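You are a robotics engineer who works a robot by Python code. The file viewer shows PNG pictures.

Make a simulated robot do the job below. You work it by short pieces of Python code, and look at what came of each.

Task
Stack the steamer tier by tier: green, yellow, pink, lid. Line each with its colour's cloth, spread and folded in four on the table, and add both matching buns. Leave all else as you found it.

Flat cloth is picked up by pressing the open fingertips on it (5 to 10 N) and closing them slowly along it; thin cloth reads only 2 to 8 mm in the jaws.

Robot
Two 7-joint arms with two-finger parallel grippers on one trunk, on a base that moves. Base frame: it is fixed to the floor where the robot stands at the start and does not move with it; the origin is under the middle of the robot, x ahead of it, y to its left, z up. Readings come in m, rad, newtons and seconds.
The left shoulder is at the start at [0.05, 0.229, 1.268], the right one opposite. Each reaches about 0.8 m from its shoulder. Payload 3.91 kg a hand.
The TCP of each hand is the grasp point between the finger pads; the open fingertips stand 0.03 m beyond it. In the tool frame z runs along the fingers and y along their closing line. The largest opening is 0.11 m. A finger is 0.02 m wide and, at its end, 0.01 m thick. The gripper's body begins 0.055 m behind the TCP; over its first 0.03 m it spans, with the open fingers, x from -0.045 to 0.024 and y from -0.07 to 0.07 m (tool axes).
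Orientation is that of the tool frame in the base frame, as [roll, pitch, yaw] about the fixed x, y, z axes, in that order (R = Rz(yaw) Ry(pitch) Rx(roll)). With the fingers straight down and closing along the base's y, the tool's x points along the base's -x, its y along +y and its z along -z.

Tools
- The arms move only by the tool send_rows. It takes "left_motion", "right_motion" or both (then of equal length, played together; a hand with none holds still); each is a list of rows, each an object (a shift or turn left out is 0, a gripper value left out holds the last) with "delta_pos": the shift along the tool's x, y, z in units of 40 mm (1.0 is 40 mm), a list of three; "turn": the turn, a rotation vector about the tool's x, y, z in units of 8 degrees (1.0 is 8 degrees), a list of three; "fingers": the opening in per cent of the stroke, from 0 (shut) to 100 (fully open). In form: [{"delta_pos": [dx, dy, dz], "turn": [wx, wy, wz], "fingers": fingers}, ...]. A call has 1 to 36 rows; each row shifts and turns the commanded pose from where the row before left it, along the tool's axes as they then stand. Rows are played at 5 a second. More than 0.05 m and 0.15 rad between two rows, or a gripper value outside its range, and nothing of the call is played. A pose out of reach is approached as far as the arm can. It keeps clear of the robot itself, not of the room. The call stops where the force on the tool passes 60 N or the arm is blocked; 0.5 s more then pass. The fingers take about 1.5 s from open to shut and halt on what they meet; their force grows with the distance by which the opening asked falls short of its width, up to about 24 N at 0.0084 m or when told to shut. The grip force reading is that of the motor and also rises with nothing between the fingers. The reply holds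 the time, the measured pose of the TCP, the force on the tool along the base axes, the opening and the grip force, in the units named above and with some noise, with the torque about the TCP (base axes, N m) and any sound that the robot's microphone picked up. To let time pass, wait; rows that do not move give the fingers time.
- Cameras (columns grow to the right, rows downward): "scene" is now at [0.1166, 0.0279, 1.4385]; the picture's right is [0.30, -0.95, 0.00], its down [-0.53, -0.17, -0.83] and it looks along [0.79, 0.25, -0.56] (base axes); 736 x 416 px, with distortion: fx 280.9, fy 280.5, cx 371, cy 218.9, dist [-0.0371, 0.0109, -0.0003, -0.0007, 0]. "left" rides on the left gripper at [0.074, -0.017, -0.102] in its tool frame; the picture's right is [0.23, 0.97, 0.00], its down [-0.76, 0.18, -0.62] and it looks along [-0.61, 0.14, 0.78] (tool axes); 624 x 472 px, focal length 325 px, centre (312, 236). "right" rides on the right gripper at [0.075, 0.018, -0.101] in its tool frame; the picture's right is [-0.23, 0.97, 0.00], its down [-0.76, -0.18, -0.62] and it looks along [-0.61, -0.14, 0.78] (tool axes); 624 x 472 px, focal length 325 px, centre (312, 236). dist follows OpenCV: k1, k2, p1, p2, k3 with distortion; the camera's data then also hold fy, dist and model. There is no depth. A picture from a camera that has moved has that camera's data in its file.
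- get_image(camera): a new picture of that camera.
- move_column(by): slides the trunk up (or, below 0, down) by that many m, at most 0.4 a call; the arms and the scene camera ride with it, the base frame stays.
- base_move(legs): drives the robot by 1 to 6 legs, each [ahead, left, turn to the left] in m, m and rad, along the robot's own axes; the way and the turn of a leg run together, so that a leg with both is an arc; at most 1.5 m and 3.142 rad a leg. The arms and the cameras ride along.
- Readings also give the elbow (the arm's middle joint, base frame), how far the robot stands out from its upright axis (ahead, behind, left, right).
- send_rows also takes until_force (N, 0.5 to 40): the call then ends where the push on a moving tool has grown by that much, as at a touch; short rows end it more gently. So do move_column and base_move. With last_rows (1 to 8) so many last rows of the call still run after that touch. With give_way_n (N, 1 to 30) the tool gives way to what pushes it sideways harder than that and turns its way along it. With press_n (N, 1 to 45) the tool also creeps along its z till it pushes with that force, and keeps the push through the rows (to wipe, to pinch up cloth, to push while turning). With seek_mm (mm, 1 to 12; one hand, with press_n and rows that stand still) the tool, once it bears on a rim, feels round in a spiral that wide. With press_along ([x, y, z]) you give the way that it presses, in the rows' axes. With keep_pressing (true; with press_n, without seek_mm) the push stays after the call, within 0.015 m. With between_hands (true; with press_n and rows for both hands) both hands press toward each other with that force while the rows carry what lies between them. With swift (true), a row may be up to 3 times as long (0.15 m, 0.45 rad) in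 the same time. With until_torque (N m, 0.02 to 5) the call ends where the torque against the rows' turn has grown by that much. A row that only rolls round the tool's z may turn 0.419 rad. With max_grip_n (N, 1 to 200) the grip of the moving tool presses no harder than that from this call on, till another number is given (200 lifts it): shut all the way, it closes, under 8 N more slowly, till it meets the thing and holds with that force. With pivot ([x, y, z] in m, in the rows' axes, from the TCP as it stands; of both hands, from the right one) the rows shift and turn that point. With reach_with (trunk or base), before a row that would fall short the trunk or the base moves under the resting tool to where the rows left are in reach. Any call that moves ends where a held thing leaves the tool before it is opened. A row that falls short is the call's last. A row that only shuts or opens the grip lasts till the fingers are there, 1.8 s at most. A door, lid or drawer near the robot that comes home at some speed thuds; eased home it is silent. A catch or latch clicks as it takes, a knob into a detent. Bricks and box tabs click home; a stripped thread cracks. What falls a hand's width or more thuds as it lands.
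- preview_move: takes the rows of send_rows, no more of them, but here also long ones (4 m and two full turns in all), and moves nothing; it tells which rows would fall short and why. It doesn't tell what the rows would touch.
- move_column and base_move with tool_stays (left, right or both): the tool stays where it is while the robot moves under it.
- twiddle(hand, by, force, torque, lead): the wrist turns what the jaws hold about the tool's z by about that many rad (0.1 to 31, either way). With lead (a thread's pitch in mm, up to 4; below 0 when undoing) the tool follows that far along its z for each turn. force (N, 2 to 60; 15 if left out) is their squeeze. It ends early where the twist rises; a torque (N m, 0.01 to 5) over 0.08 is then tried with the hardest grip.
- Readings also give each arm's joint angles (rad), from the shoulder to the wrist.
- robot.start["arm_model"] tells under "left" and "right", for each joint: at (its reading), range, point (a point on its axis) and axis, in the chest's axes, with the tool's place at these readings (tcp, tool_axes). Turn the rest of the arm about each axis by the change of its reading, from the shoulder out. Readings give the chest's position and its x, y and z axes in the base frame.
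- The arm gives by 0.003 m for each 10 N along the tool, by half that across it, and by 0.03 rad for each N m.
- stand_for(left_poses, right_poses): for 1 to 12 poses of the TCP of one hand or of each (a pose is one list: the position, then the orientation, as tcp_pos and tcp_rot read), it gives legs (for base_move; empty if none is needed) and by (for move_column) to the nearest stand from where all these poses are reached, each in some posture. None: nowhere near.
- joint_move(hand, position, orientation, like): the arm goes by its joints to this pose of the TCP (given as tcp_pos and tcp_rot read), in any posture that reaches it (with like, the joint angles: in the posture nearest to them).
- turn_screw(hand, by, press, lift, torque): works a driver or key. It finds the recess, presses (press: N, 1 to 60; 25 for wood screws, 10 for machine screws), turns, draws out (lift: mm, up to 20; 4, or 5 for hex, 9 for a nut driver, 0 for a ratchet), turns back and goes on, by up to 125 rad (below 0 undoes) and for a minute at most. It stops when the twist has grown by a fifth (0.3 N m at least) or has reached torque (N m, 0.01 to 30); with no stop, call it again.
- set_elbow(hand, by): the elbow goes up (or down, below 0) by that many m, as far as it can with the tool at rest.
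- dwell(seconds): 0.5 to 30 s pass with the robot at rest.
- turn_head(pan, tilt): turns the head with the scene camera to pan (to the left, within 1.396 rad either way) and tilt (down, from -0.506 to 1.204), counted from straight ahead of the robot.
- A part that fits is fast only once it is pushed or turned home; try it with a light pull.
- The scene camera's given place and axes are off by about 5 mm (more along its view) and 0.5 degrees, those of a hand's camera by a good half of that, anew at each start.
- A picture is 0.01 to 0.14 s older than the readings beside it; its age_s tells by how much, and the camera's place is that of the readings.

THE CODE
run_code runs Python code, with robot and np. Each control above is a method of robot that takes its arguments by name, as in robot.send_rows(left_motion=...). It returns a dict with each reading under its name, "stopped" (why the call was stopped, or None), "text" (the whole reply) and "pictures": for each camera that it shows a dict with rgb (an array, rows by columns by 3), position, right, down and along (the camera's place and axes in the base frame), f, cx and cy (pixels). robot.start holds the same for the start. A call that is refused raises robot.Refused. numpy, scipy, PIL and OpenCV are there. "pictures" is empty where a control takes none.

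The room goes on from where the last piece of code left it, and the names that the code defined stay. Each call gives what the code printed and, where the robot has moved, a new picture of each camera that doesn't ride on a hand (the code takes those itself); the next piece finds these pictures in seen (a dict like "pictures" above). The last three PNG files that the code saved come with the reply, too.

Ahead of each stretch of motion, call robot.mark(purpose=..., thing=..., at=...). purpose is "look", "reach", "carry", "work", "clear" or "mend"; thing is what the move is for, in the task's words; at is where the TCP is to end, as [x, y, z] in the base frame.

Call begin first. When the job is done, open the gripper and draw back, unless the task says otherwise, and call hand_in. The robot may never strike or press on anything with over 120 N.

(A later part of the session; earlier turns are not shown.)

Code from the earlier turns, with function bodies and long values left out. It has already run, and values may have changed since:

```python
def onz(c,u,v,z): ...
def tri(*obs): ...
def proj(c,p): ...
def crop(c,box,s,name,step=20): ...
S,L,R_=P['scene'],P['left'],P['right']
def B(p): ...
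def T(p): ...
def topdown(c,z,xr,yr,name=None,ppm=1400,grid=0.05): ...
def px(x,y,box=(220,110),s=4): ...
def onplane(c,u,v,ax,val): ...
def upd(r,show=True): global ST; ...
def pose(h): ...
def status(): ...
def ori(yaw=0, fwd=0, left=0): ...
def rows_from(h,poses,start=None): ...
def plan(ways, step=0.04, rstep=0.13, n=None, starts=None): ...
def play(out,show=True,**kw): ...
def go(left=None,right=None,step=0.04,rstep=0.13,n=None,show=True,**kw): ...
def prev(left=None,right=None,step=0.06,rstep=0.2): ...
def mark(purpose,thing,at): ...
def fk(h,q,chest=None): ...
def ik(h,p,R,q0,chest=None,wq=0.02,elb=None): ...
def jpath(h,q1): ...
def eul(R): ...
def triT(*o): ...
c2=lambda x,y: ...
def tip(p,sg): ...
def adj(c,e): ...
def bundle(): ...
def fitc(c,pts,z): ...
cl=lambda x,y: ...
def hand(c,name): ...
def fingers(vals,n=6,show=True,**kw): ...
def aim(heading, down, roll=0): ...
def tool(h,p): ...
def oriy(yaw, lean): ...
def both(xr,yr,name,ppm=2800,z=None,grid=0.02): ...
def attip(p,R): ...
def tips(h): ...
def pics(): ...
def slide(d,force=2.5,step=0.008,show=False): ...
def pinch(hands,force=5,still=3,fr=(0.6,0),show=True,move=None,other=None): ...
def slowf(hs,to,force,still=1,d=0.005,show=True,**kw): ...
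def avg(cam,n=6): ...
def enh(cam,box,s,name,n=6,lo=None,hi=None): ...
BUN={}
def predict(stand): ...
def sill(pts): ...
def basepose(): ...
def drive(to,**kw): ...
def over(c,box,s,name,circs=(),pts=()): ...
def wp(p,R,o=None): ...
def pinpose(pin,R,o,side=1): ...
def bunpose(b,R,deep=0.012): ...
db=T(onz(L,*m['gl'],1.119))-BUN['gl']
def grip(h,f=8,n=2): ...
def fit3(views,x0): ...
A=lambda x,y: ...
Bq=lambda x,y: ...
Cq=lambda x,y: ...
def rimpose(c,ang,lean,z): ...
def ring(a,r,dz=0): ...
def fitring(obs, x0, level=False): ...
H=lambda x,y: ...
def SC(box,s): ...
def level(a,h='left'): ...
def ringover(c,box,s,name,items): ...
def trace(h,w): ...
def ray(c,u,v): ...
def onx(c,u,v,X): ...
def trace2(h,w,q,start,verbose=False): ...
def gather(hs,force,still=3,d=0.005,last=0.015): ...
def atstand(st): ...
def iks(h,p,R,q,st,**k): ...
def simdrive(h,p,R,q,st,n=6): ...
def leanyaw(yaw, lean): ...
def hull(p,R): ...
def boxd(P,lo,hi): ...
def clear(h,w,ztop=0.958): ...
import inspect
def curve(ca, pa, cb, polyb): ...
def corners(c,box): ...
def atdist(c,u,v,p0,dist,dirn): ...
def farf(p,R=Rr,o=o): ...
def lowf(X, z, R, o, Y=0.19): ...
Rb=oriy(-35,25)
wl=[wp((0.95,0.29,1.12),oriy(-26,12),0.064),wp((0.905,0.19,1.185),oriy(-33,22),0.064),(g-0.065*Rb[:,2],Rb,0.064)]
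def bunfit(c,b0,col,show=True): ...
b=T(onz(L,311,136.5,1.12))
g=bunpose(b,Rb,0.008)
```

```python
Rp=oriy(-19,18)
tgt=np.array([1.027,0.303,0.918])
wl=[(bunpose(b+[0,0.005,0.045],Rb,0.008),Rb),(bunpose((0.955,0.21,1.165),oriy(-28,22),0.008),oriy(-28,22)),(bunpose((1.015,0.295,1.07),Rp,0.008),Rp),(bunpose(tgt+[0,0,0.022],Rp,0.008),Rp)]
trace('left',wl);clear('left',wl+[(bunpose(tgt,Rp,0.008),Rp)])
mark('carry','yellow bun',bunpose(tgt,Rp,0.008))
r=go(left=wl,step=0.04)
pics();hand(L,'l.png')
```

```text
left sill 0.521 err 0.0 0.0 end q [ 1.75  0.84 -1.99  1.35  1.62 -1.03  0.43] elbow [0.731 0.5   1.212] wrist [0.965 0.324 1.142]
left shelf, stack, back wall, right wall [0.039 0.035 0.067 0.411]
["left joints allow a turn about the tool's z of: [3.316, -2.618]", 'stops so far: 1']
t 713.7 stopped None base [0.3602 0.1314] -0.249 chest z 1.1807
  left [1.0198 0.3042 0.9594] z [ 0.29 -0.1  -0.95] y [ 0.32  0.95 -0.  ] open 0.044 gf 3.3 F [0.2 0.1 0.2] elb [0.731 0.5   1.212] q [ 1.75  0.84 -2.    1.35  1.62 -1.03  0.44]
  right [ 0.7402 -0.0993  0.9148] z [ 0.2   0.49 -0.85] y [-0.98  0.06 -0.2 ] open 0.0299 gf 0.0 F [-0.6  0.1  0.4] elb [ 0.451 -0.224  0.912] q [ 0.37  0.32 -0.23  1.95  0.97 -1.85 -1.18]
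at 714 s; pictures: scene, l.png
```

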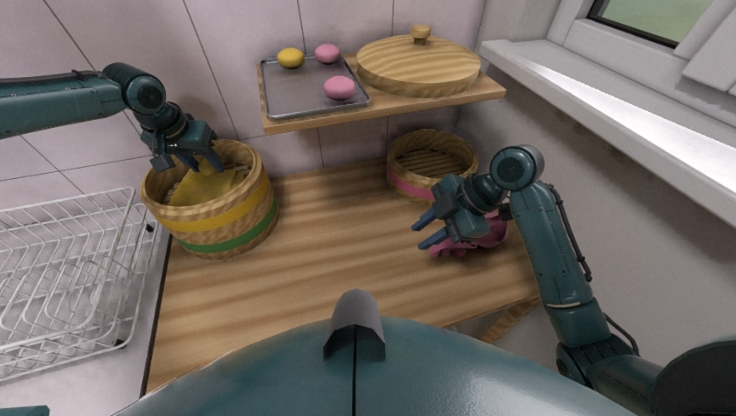

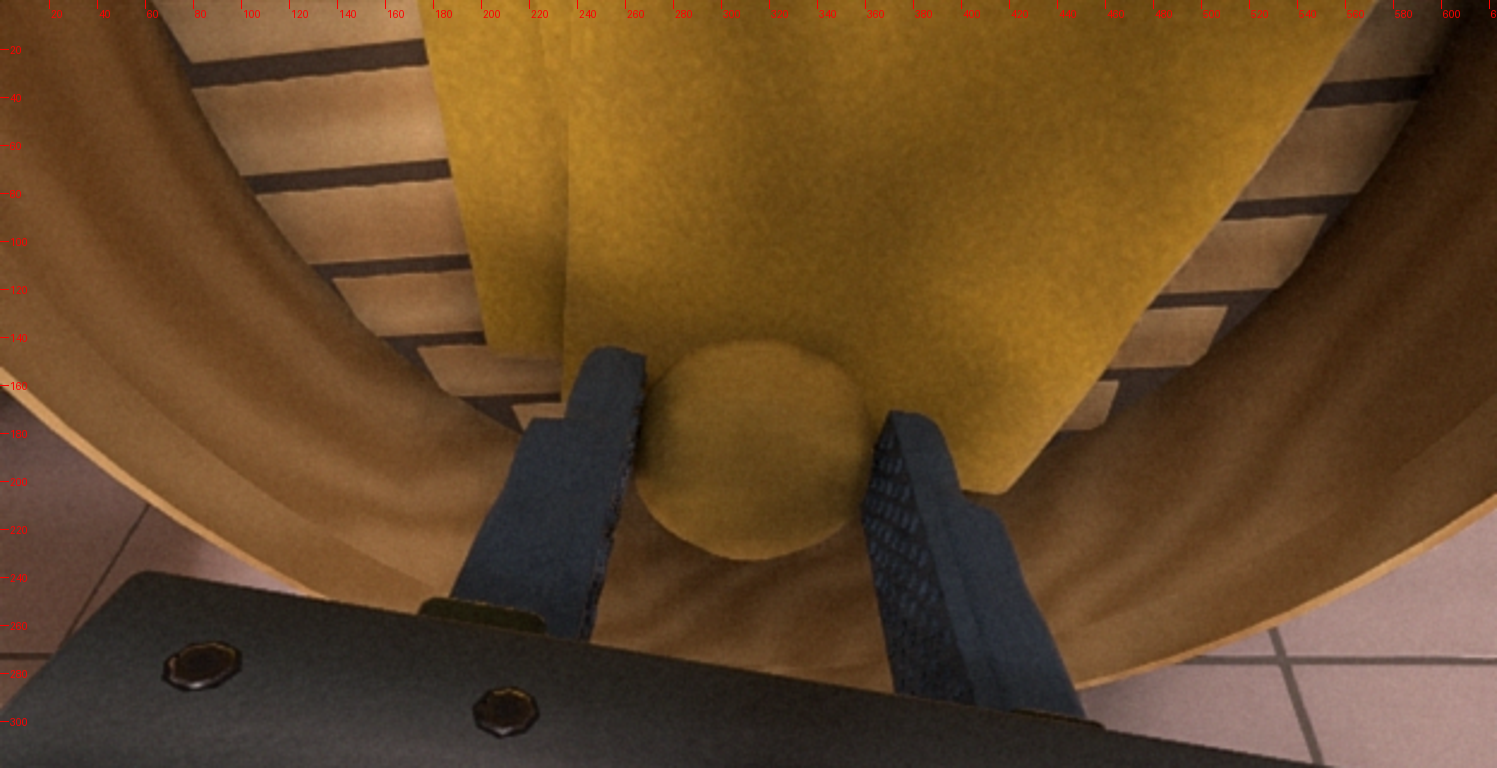

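```python
r=go(left=[(bunpose(tgt-[0,0,0.004],Rp,0.008),Rp)],step=0.006,until_force=1.0)
b=np.array([1.074,0.0806,1.12]);Rb=oriy(-37,44);g=bunpose(b,Rb,0.008)
mark('clear','yellow bun',pose('left')[0]+[0,0,0.1])
upd(robot.send_rows(left_motion=[{'fingers':0.064/0.11*100}]),False)
p,_=pose('left')
wl=[(p-0.07*Rp[:,2],Rp,0.064),(np.array([0.985,0.28,1.13]),oriy(-26,28),0.064),(np.array([0.995,0.185,1.195]),oriy(-34,40),0.064),(g-0.055*Rb[:,2]+[0,0,0.005],Rb,0.064)]
trace('left',wl+[(g,Rb)]);clear('left',wl+[(g,Rb)]);prev(left=wl+[(g,Rb)])
pics();hand(L,'l.png')
```

```text
["left joints allow a turn about the tool's z of: [3.316, -2.618]", 'stops so far: 1']
t 715.3 stopped None base [0.3602 0.1314] -0.249 chest z 1.1807
  left [1.0206 0.305  0.9357] z [ 0.29 -0.1  -0.95] y [ 0.33  0.94 -0.  ] open 0.044 gf 3.3 F [-0.  -0.2  0.6] elb [0.734 0.497 1.201] q [ 1.7   0.83 -1.99  1.33  1.6  -0.98  0.43]
  right [ 0.7402 -0.0992  0.9147] z [ 0.2   0.49 -0.85] y [-0.98  0.06 -0.2 ] open 0.0299 gf 0.0 F [-0.4 -0.   0.1] elb [ 0.451 -0.224  0.912] q [ 0.37  0.32 -0.23  1.95  0.97 -1.85 -1.18]
left sill 0.519 err 0.0 0.0 end q [ 1.86  0.49 -1.78  1.19  1.58 -0.87  0.37] elbow [0.761 0.397 1.258] wrist [0.956 0.169 1.273]
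left shelf, stack, back wall, right wall [0.022 0.037 0.032 0.416]
every row is in reach
at 716 s; pictures: scene, l.png
```

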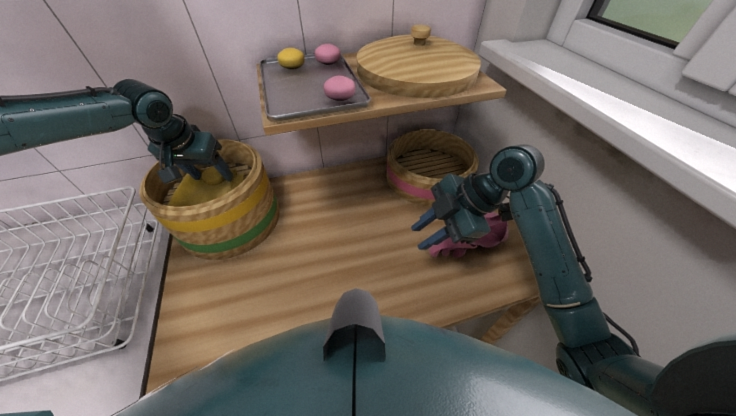

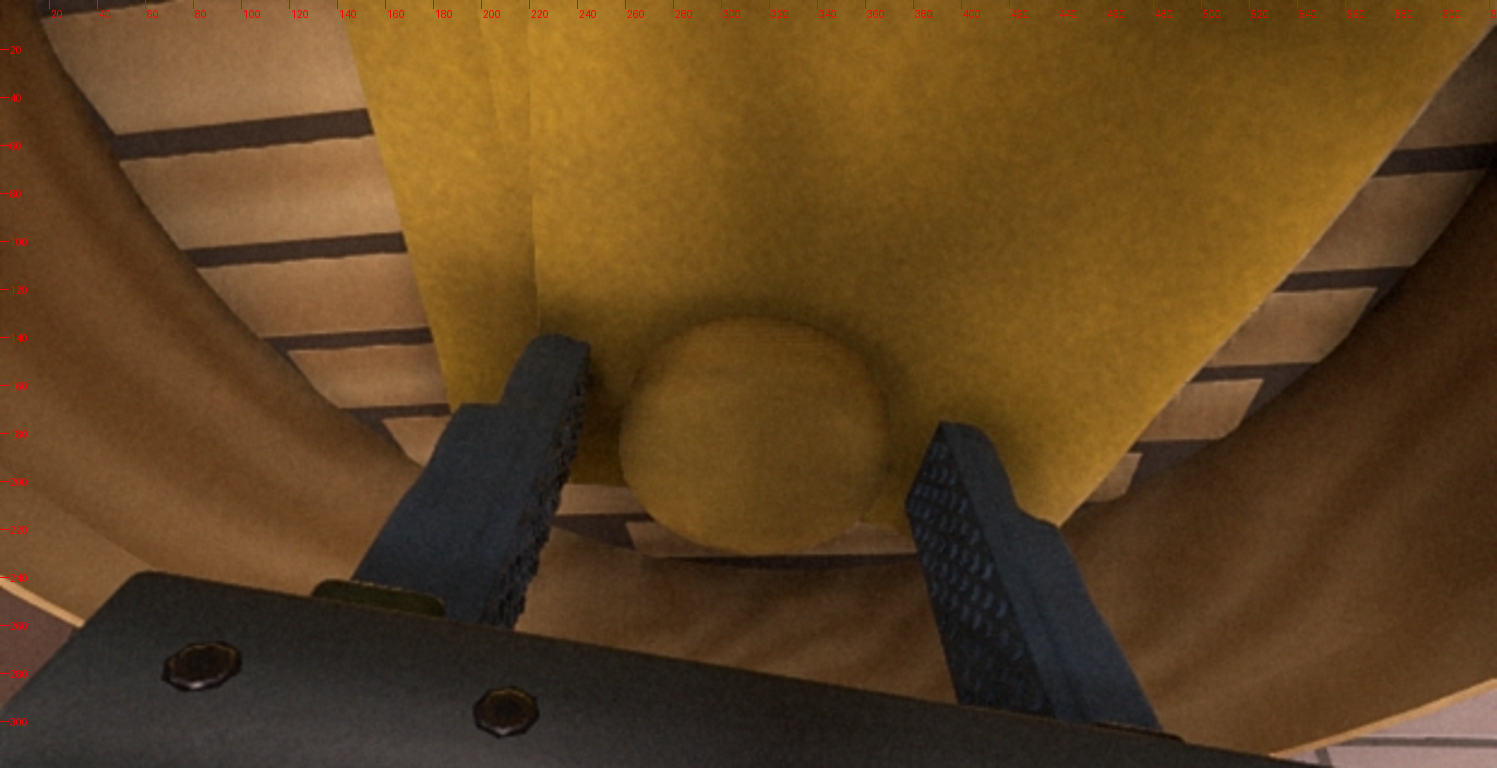

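```python
Rb=oriy(-29,44);g=bunpose(b,Rb,0.008)
wl=[(p-0.07*Rp[:,2],Rp,0.064),(np.array([0.985,0.28,1.13]),oriy(-24,28),0.064),(np.array([0.995,0.18,1.195]),oriy(-28,40),0.064),(g-0.055*Rb[:,2]+[0,0,0.005],Rb,0.064)]
clear('left',wl+[(g,Rb)]);prev(left=wl+[(g,Rb)])
mark('reach','yellow bun',g)
go(left=wl,step=0.04)
pics();hand(L,'l.png');print(proj(L,B(b)))
```

```text
left shelf, stack, back wall, right wall [0.022 0.037 0.042 0.406]
every row is in reach
["left joints allow a turn about the tool's z of: [3.665, -2.269]", 'stops so far: 1']
t 719.0 stopped None base [0.3601 0.1314] -0.249 chest z 1.1807
  left [1.0285 0.1072 1.1816] z [ 0.61 -0.34 -0.72] y [ 0.48  0.88 -0.  ] open 0.064 gf 0.0 F [ 0.2 -0.   1. ] elb [0.745 0.418 1.293] q [ 2.01  0.55 -1.82  1.37  1.5  -0.98  0.66]
  right [ 0.7402 -0.0992  0.915 ] z [ 0.2   0.49 -0.85] y [-0.98  0.06 -0.2 ] open 0.0299 gf 0.1 F [-0.6  0.   0.1] elb [ 0.451 -0.224  0.912] q [ 0.37  0.32 -0.23  1.95  0.97 -1.85 -1.18]
[[314.2285 129.2469]]
at 719 s; pictures: scene, l.png
```

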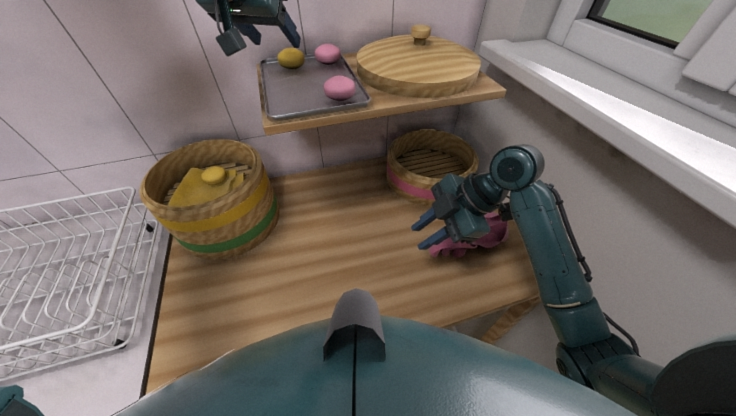

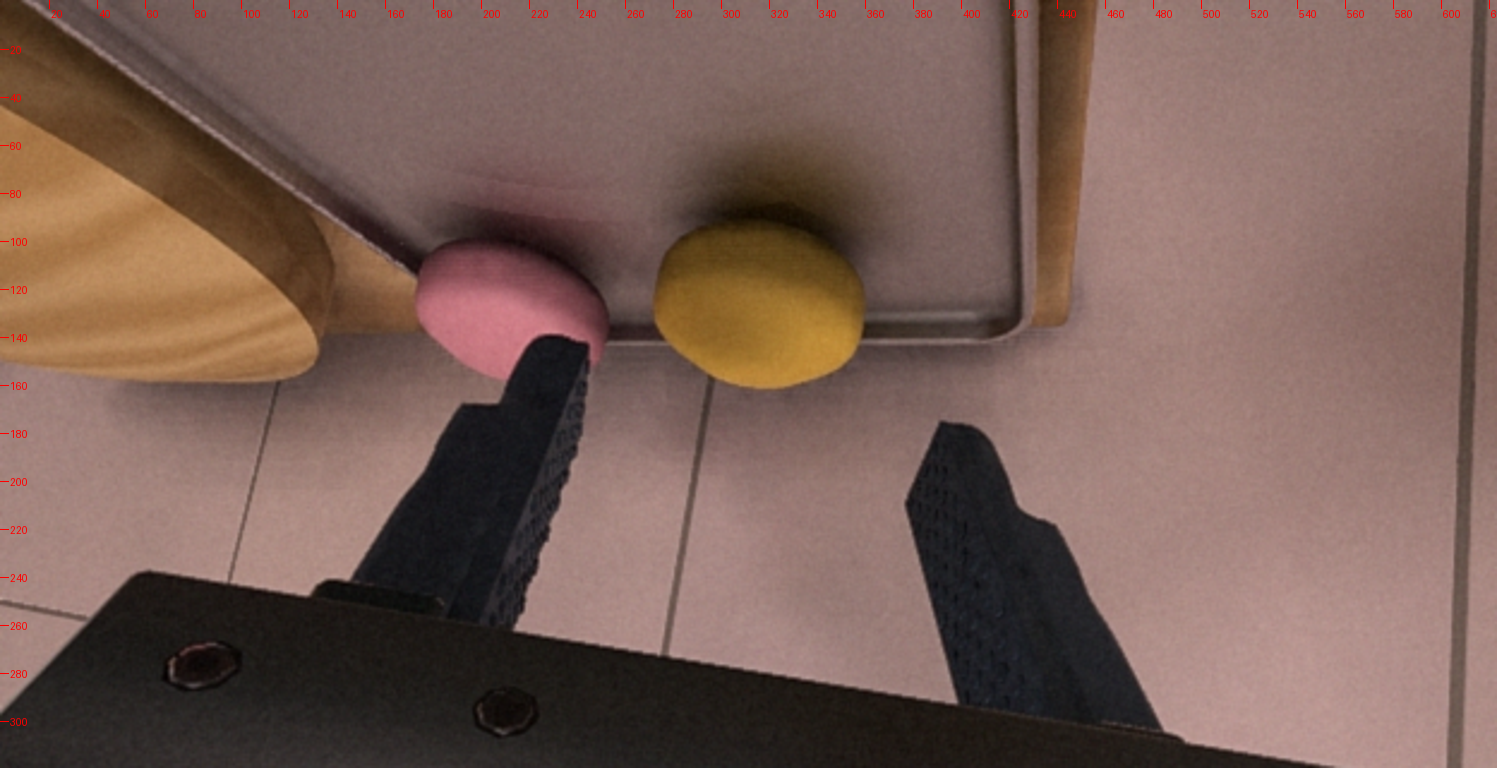

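```python
b=T(onz(L,316,126,1.119));print(b,T(onz(L,212.5,129,1.119)))
g=bunpose(b,Rb,0.008)
go(left=[(g,Rb,0.064)],step=0.02,show=False)
upd(robot.send_rows(left_motion=[{'fingers':0.0435/0.11*100}]*2,max_grip_n=6))
pics();hand(L,'l.png')
```

```text
[1.0721 0.0822 1.119 ] [1.0743 0.0087 1.119 ]
["left joints allow a turn about the tool's z of: [3.491, -2.443]", 'stops so far: 1']
t 721.7 stopped None base [0.3602 0.1314] -0.249 chest z 1.1806
  left [1.0581 0.0897 1.1339] z [ 0.61 -0.34 -0.72] y [0.49 0.87 0.  ] open 0.049 gf 3.9 F [ 0.2 -0.2  0.9] elb [0.76  0.392 1.266] q [ 1.89  0.47 -1.82  1.24  1.46 -0.9   0.61]
  right [ 0.7402 -0.0993  0.9147] z [ 0.2   0.49 -0.85] y [-0.98  0.06 -0.2 ] open 0.0299 gf 0.0 F [-0.7 -0.4  0. ] elb [ 0.451 -0.224  0.912] q [ 0.37  0.32 -0.23  1.95  0.97 -1.85 -1.18]
at 722 s; pictures: scene, l.png
```

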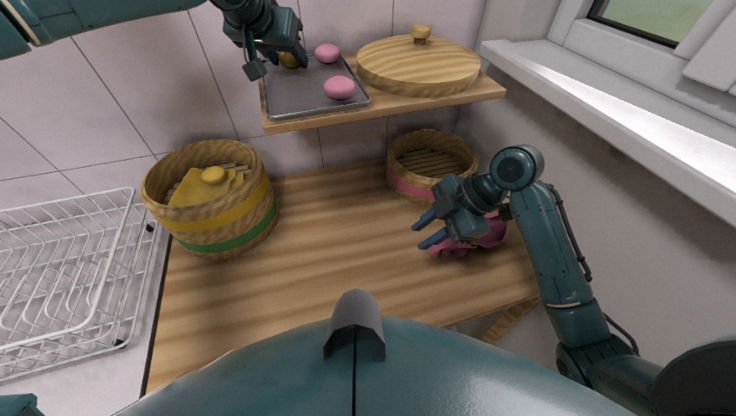

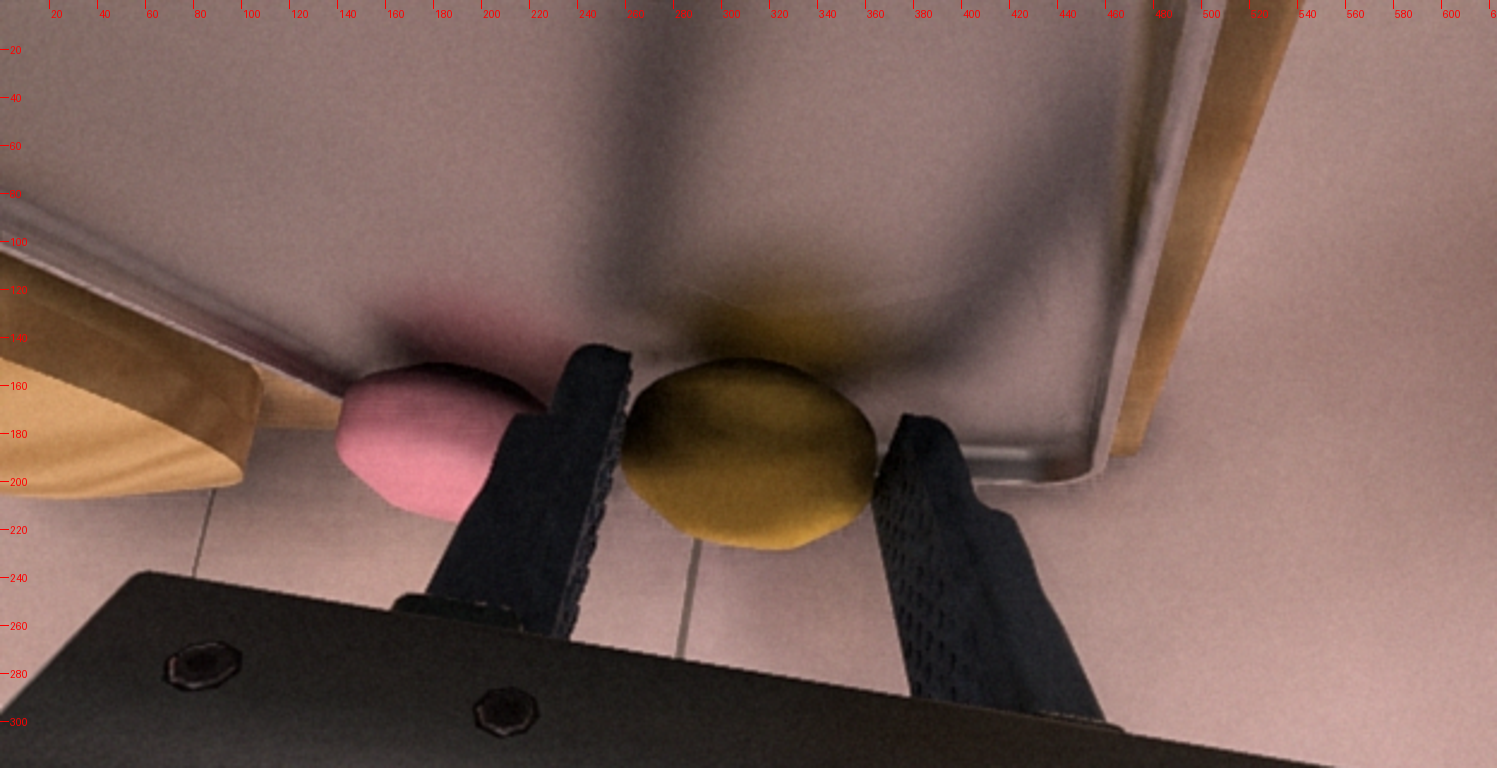

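```python
tgt=np.array([0.970,0.322,0.92])
for ln in (16,20,24):
    Rp=oriy(-19,ln)
    wl=[(bunpose(b+[-0.012,0.01,0.045],Rb,0.008),Rb),(bunpose((1.02,0.20,1.17),oriy(-25,36),0.008),oriy(-25,36)),(bunpose((0.978,0.31,1.07),Rp,0.008),Rp),(bunpose(tgt+[0,0,0.02],Rp,0.008),Rp)]
    clear('left',wl+[(bunpose(tgt,Rp,0.008),Rp)])
trace('left',wl)
```

```text
left shelf, stack, back wall, right wall [0.029 0.029 0.046 0.408]
left shelf, stack, back wall, right wall [0.029 0.026 0.046 0.408]
left shelf, stack, back wall, right wall [0.029 0.023 0.046 0.408]
left sill 0.514 err 0.0 0.0 end q [ 1.8   1.08 -2.02  1.73  1.38 -0.96  0.65] elbow [0.686 0.559 1.209] wrist [0.889 0.35  1.134]
at 722 s; pictures: none, as the robot has not moved
```

```python
mark('carry','yellow bun',bunpose(tgt,Rp,0.008))
r=go(left=wl,step=0.04,show=False)
if not r['stopped']:
    r=go(left=[(bunpose(tgt-[0,0,0.005],Rp,0.008),Rp)],step=0.006,until_force=1.0)
    mark('clear','yellow bun',pose('left')[0]+[0,0,0.1])
    upd(robot.send_rows(left_motion=[{'fingers':0.064/0.11*100}]),False)
    p,_=pose('left')
    go(left=[(p+[-0.008,0.003,0.05],Rp,0.064),(p+[-0.02,-0.005,0.115],oriy(-19,16),0.05)],step=0.035)
pics();hand(L,'l.png');crop(S,(120,120,290,270),6,'s.png',10)
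```

```text
["left joints allow a turn about the tool's z of: [3.491, -2.443]", 'stops so far: 1', 'stopped in row 10 (left hand): the held thing left the tool; the commanded pose is now the measured one']
at 725 s; pictures: scene, l.png, s.png
```

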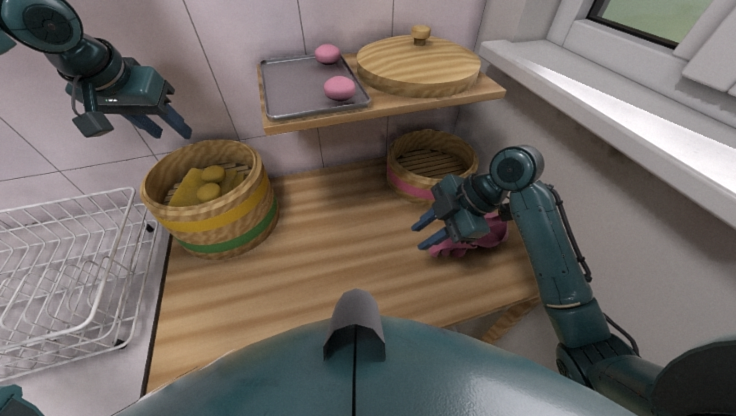

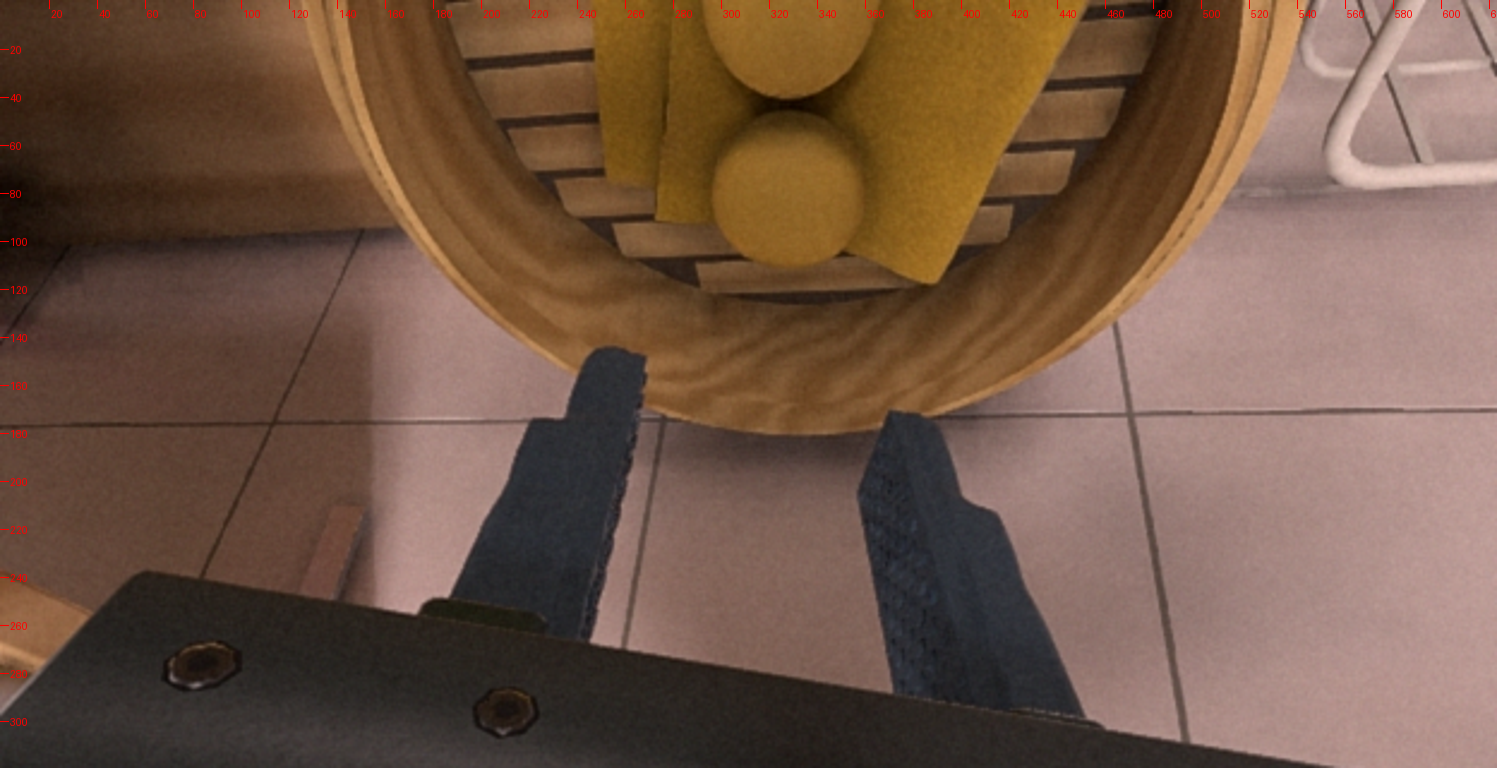

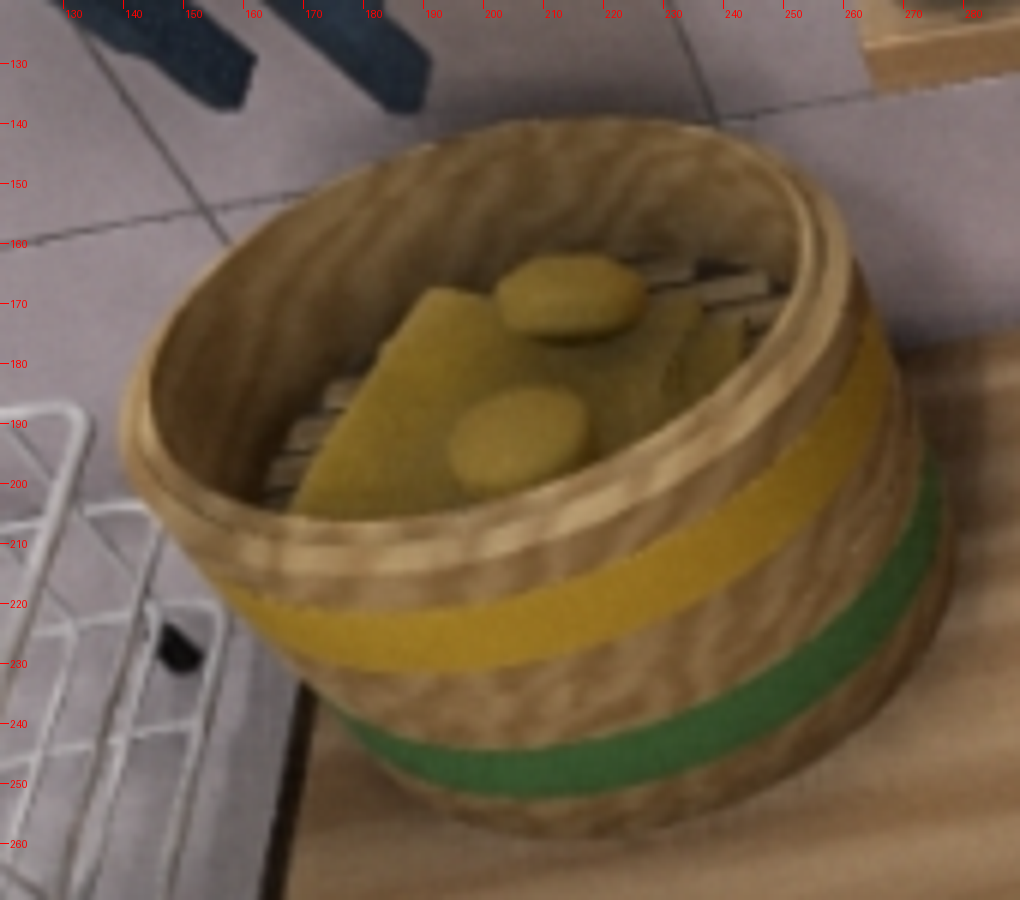

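```python
print(r['text'][-900:]);status()
upd(robot.dwell(seconds=1.0),False)
pics();enh('left',(220,0,460,140),5,'l.png',n=8,lo=15,hi=120);enh('scene',(170,150,260,215),12,'s.png',n=12,lo=25,hi=125)
```

```text
ft_gripper_force: 0.0
left_joint angles: [2.018, 1.044, -1.937, 1.686, 1.578, -1.208, 0.56]
left_elbow: [0.542, 0.6911, 1.2489]
right_tcp_pos: [0.7436, 0.0685, 0.9146]
right_tcp_rot: [-2.909, 0.517, -1.288]
right_wrist_force: [-0.3, 0.1, 0.2]
right_moment: [-0.02, 0.0, -0.05]
right_opening: 0.0299
right_gripper_force: 0.0
right_joint angles: [0.368, 0.321, -0.232, 1.951, 0.969, -1.85, -1.183]
right_elbow: [0.4901, -0.118, 0.9131]
left joints allow a turn about the tool's z of: [3.491, -2.443]
trunk travel left (down, up): [-0.401, 0.102]
robot x, y, heading: [0.3218, 0.2084, -0.024]
stands out: [0.57, 0.3, 0.56, 0.38]
chest position: [0.3226, 0.2087, 1.1814]
chest axes: [[0.9997, -0.023, 0.0], [0.023, 0.9997, -0.0002], [0.0, 0.0002, 1.0]]
head pan, tilt: [-0.051, 0.852]
stops so far: 1
stopped in row 10 (left hand): the held thing left the tool; the commanded pose is now the measured one
t 724.2 stopped stopped in row 10 (left hand): the held thing left the tool; the commanded pose is now the measured one base [0.3602 0.1314] -0.249 chest z 1.1814
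  left [0.9682 0.3146 1.0798] z [ 0.38 -0.14 -0.91] y [ 0.32  0.95 -0.01] open 0.0438 gf 0.0 F [ 0.3 -0.2  0.6] elb [0.683 0.553 1.249] q [ 2.02  1.04 -1.94  1.69  1.58 -1.21  0.56]
  right [ 0.7401 -0.0991  0.9146] z [ 0.2   0.49 -0.85] y [-0.98  0.06 -0.2 ] open 0.0299 gf 0.0 F [-0.3  0.2  0.2] elb [ 0.451 -0.224  0.913] q [ 0.37  0.32 -0.23  1.95  0.97 -1.85 -1.18]
at 726 s; pictures: scene, l.png, s.png
```

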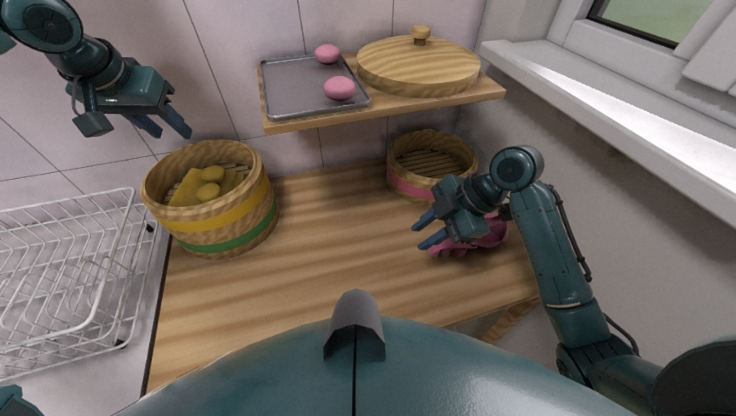

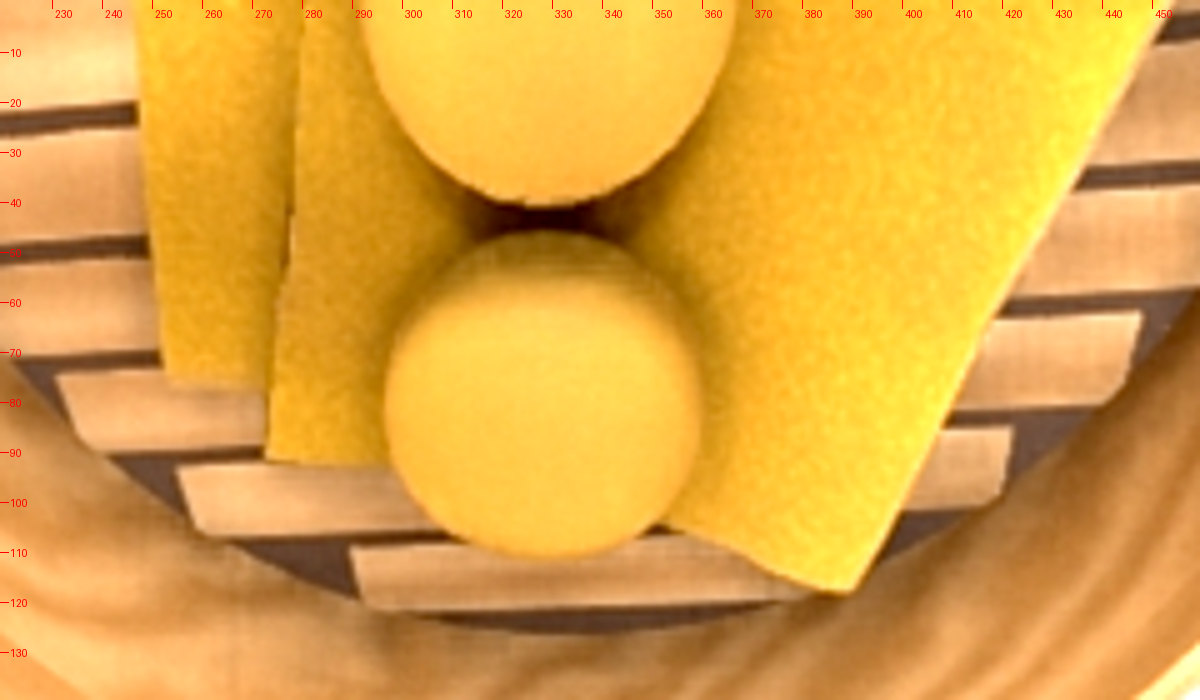

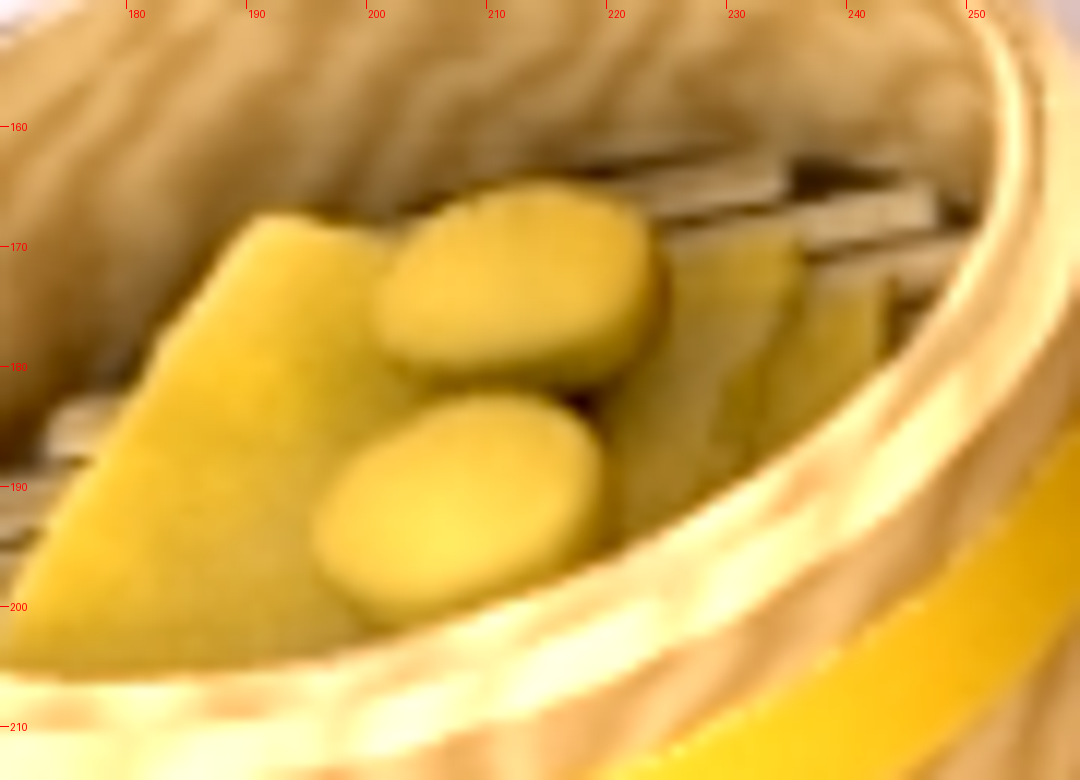

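```python
upd(robot.dwell(seconds=3.0),False)
pics();enh('scene',(170,150,260,215),12,'s.png',n=16,lo=25,hi=135);enh('scene',(300,35,370,110),12,'s2.png',n=8,lo=25,hi=200);enh('left',(270,0,390,120),8,'l.png',n=12,lo=40,hi=125)
```

```text
at 729 s; pictures: scene, s.png, s2.png, l.png
```

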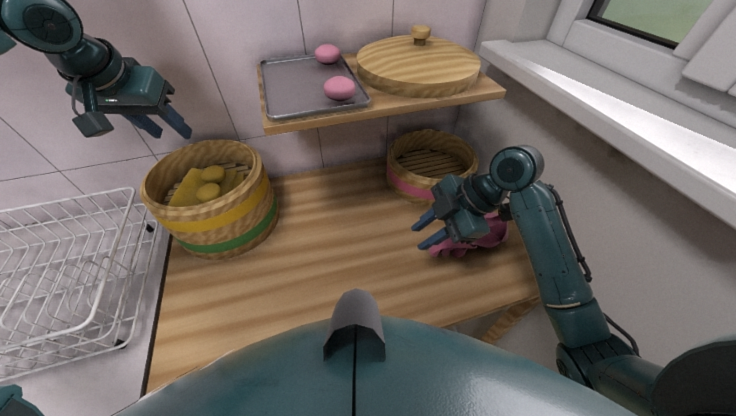

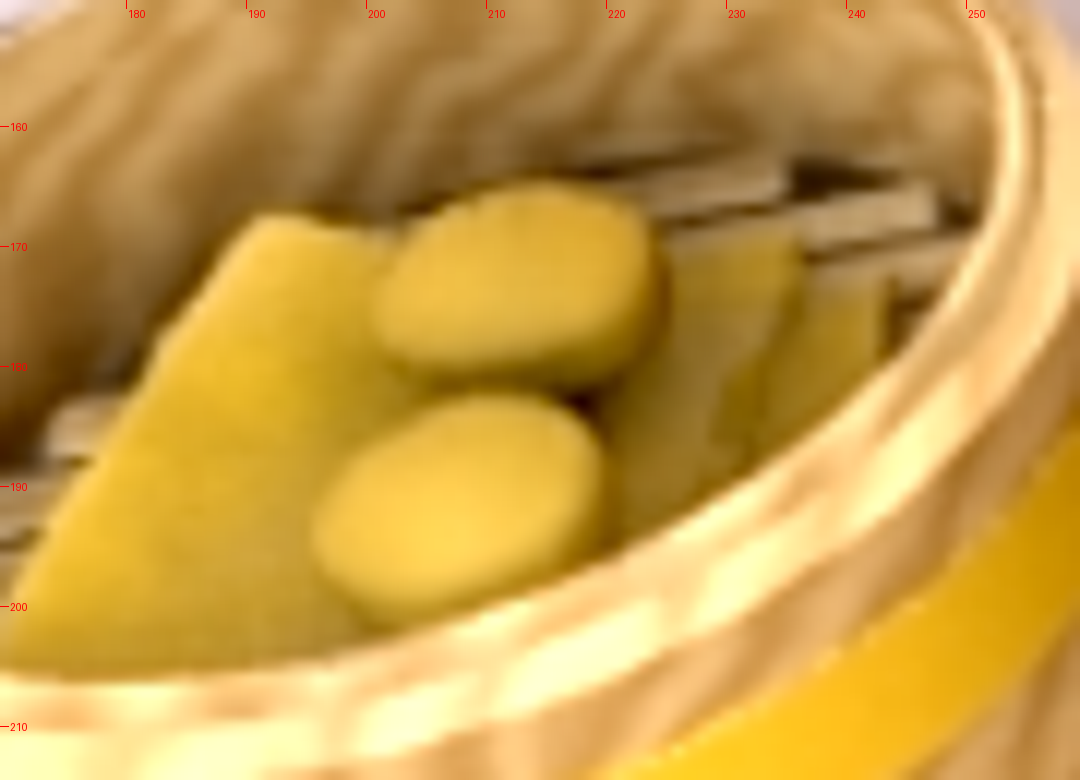

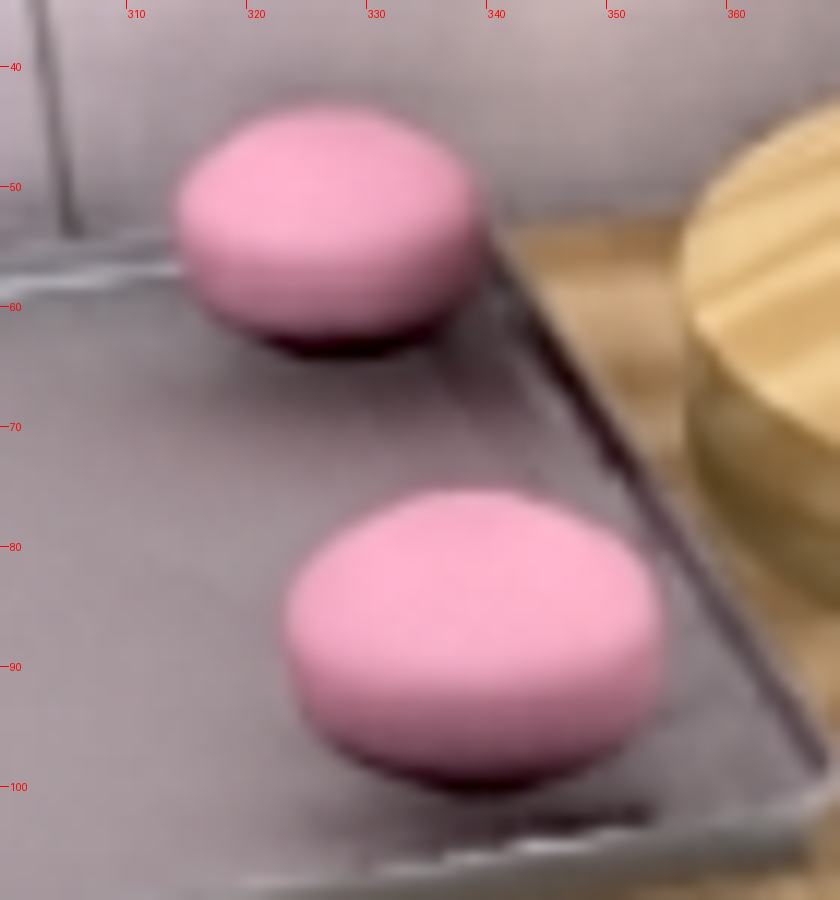

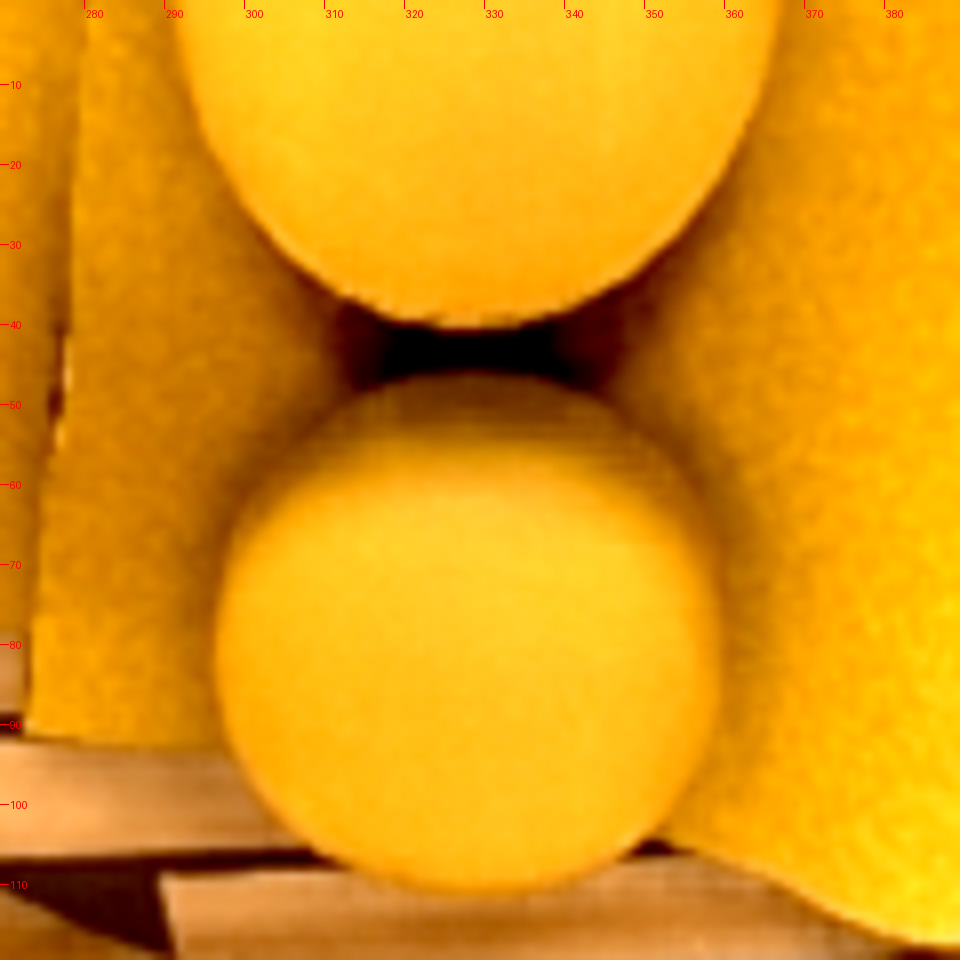

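```python
print(T(onz(L,328,79,0.915)),T(onz(L,329,3,0.915)))
```

```text
[1.0269 0.3036 0.915 ] [0.9723 0.3082 0.915 ]
at 729 s; pictures: none, as the robot has not moved
```

```python
ringover(S,(370,115,500,220),8,'s.png',[(np.array([0.987,-0.235,0.884,0,0]),0.106,0,'blue'),(np.array([0.987,-0.235,0.884,0,0]),0.1215,-0.011,'red')])
cP=np.array([0.987,-0.235])
for ang in (110,125,140):
  for ln in (35,42):
    g,Rg=rimpose(cP,ang,ln,0.867)
    g2=g+[0,0.26,0.004]
    w=[(g-0.075*Rg[:,2],Rg,0.036),(g,Rg),(g2,Rg)]
    print(ang,ln,g.round(3));trace('right',w[:2]);trace('right',w);clear('right',w)
```

```text
110 35 [ 0.948 -0.128  0.867]
right sill 0.114 err 0.0 0.0 end q [ 0.66 -0.01 -0.19  1.23  0.35 -1.32 -0.4 ] elbow [ 0.555 -0.147  0.949] wrist [ 0.846 -0.166  1.023]
right sill 0.114 err 0.0 0.0 end q [ 0.71 -0.38 -0.57  1.01  0.06 -1.19  0.1 ] elbow [ 0.577 -0.03   0.978] wrist [0.846 0.094 1.027]
right shelf, stack, back wall, right wall [0.03  0.015 0.156 0.097]
110 42 [ 0.948 -0.128  0.867]
right sill 0.107 err 0.0 0.0 end q [ 0.59 -0.03 -0.13  1.3   0.37 -1.22 -0.47] elbow [ 0.539 -0.139  0.935] wrist [ 0.829 -0.172  1.008]
right sill 0.107 err 0.0 0.0 end q [ 0.61 -0.38 -0.53  1.11 -0.01 -1.08  0.05] elbow [ 0.556 -0.026  0.959] wrist [0.829 0.088 1.012]
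right shelf, stack, back wall, right wall [0.041 0.021 0.157 0.094]
125 35 [ 0.922 -0.142  0.867]
right sill 0.086 err 0.0 0.0 end q [ 0.65  0.08 -0.18  1.27  0.57 -1.42 -0.67] elbow [ 0.544 -0.173  0.946] wrist [ 0.833 -0.205  1.023]
right sill 0.086 err 0.0 0.0 end q [ 0.62 -0.34 -0.48  1.19  0.19 -1.29 -0.27] elbow [ 0.557 -0.04   0.955] wrist [0.833 0.055 1.027]
right shelf, stack, back wall, right wall [0.031 0.06  0.166 0.071]
125 42 [ 0.922 -0.142  0.867]
right sill 0.074 err 0.0 0.0 end q [ 0.58  0.07 -0.11  1.31  0.62 -1.34 -0.74] elbow [ 0.53  -0.168  0.934] wrist [ 0.818 -0.215  1.008]
right sill 0.074 err 0.0 0.0 end q [ 0.53 -0.34 -0.42  1.26  0.18 -1.19 -0.35] elbow [ 0.537 -0.034  0.94 ] wrist [0.818 0.045 1.012]
right shelf, stack, back wall, right wall [0.043 0.061 0.172 0.064]
140 35 [ 0.9   -0.162  0.867]
right sill 0.048 err 0.0 0.0 end q [ 0.67  0.17 -0.17  1.22  0.76 -1.52 -0.95] elbow [ 0.541 -0.2    0.954] wrist [ 0.83  -0.246  1.023]
right sill 0.048 err 0.0 0.0 end q [ 0.61 -0.24 -0.47  1.27  0.42 -1.39 -0.55] elbow [ 0.553 -0.07   0.946] wrist [0.83  0.014 1.027]
right shelf, stack, back wall, right wall [0.031 0.092 0.173 0.033]
140 42 [ 0.9   -0.162  0.867]
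right sill 0.033 err 0.0 0.0 end q [ 0.63  0.16 -0.11  1.24  0.83 -1.47 -1.02] elbow [ 0.531 -0.197  0.945] wrist [ 0.818 -0.259  1.008]
right sill 0.033 err 0.0 0.0 end q [ 0.53 -0.24 -0.42  1.33  0.45 -1.3  -0.62] elbow [ 0.536 -0.066  0.933] wrist [0.818 0.001 1.012]
right shelf, stack, back wall, right wall [0.044 0.093 0.178 0.024]
at 729 s; pictures: s.png
```

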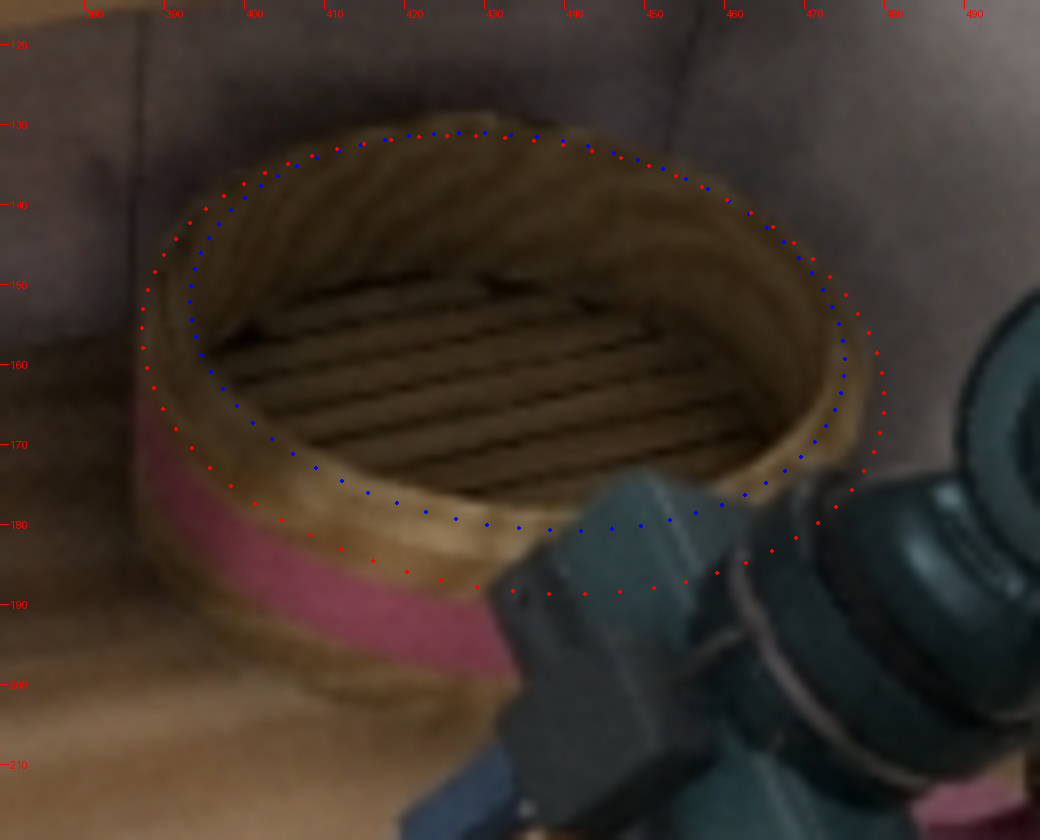

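```python
cP=np.array([0.994,-0.235])
g,Rg=rimpose(cP,100,40,0.867)
wr=[(np.array([0.80,-0.075,0.935]),ori(55,22,18),0.036),(g-0.07*Rg[:,2],Rg,0.036)]
trace('right',wr);trace('right',wr+[(g,Rg)]);clear('right',wr+[(g,Rg)]);prev(right=wr+[(g,Rg),(g+[-0.02,0.215,0.004],Rg)])
```

```text
right sill 0.141 err 0.0 0.0 end q [ 0.59 -0.03 -0.17  1.5   0.23 -1.4  -0.2 ] elbow [ 0.54  -0.138  0.935] wrist [ 0.81  -0.152  1.066]
right sill 0.141 err 0.0 0.0 end q [ 0.67 -0.07 -0.18  1.17  0.22 -1.16 -0.23] elbow [ 0.56  -0.13   0.951] wrist [ 0.854 -0.144  1.013]
right shelf, stack, back wall, right wall [0.031 0.244 0.133 0.128]
every row is in reach
at 729 s; pictures: scene
```

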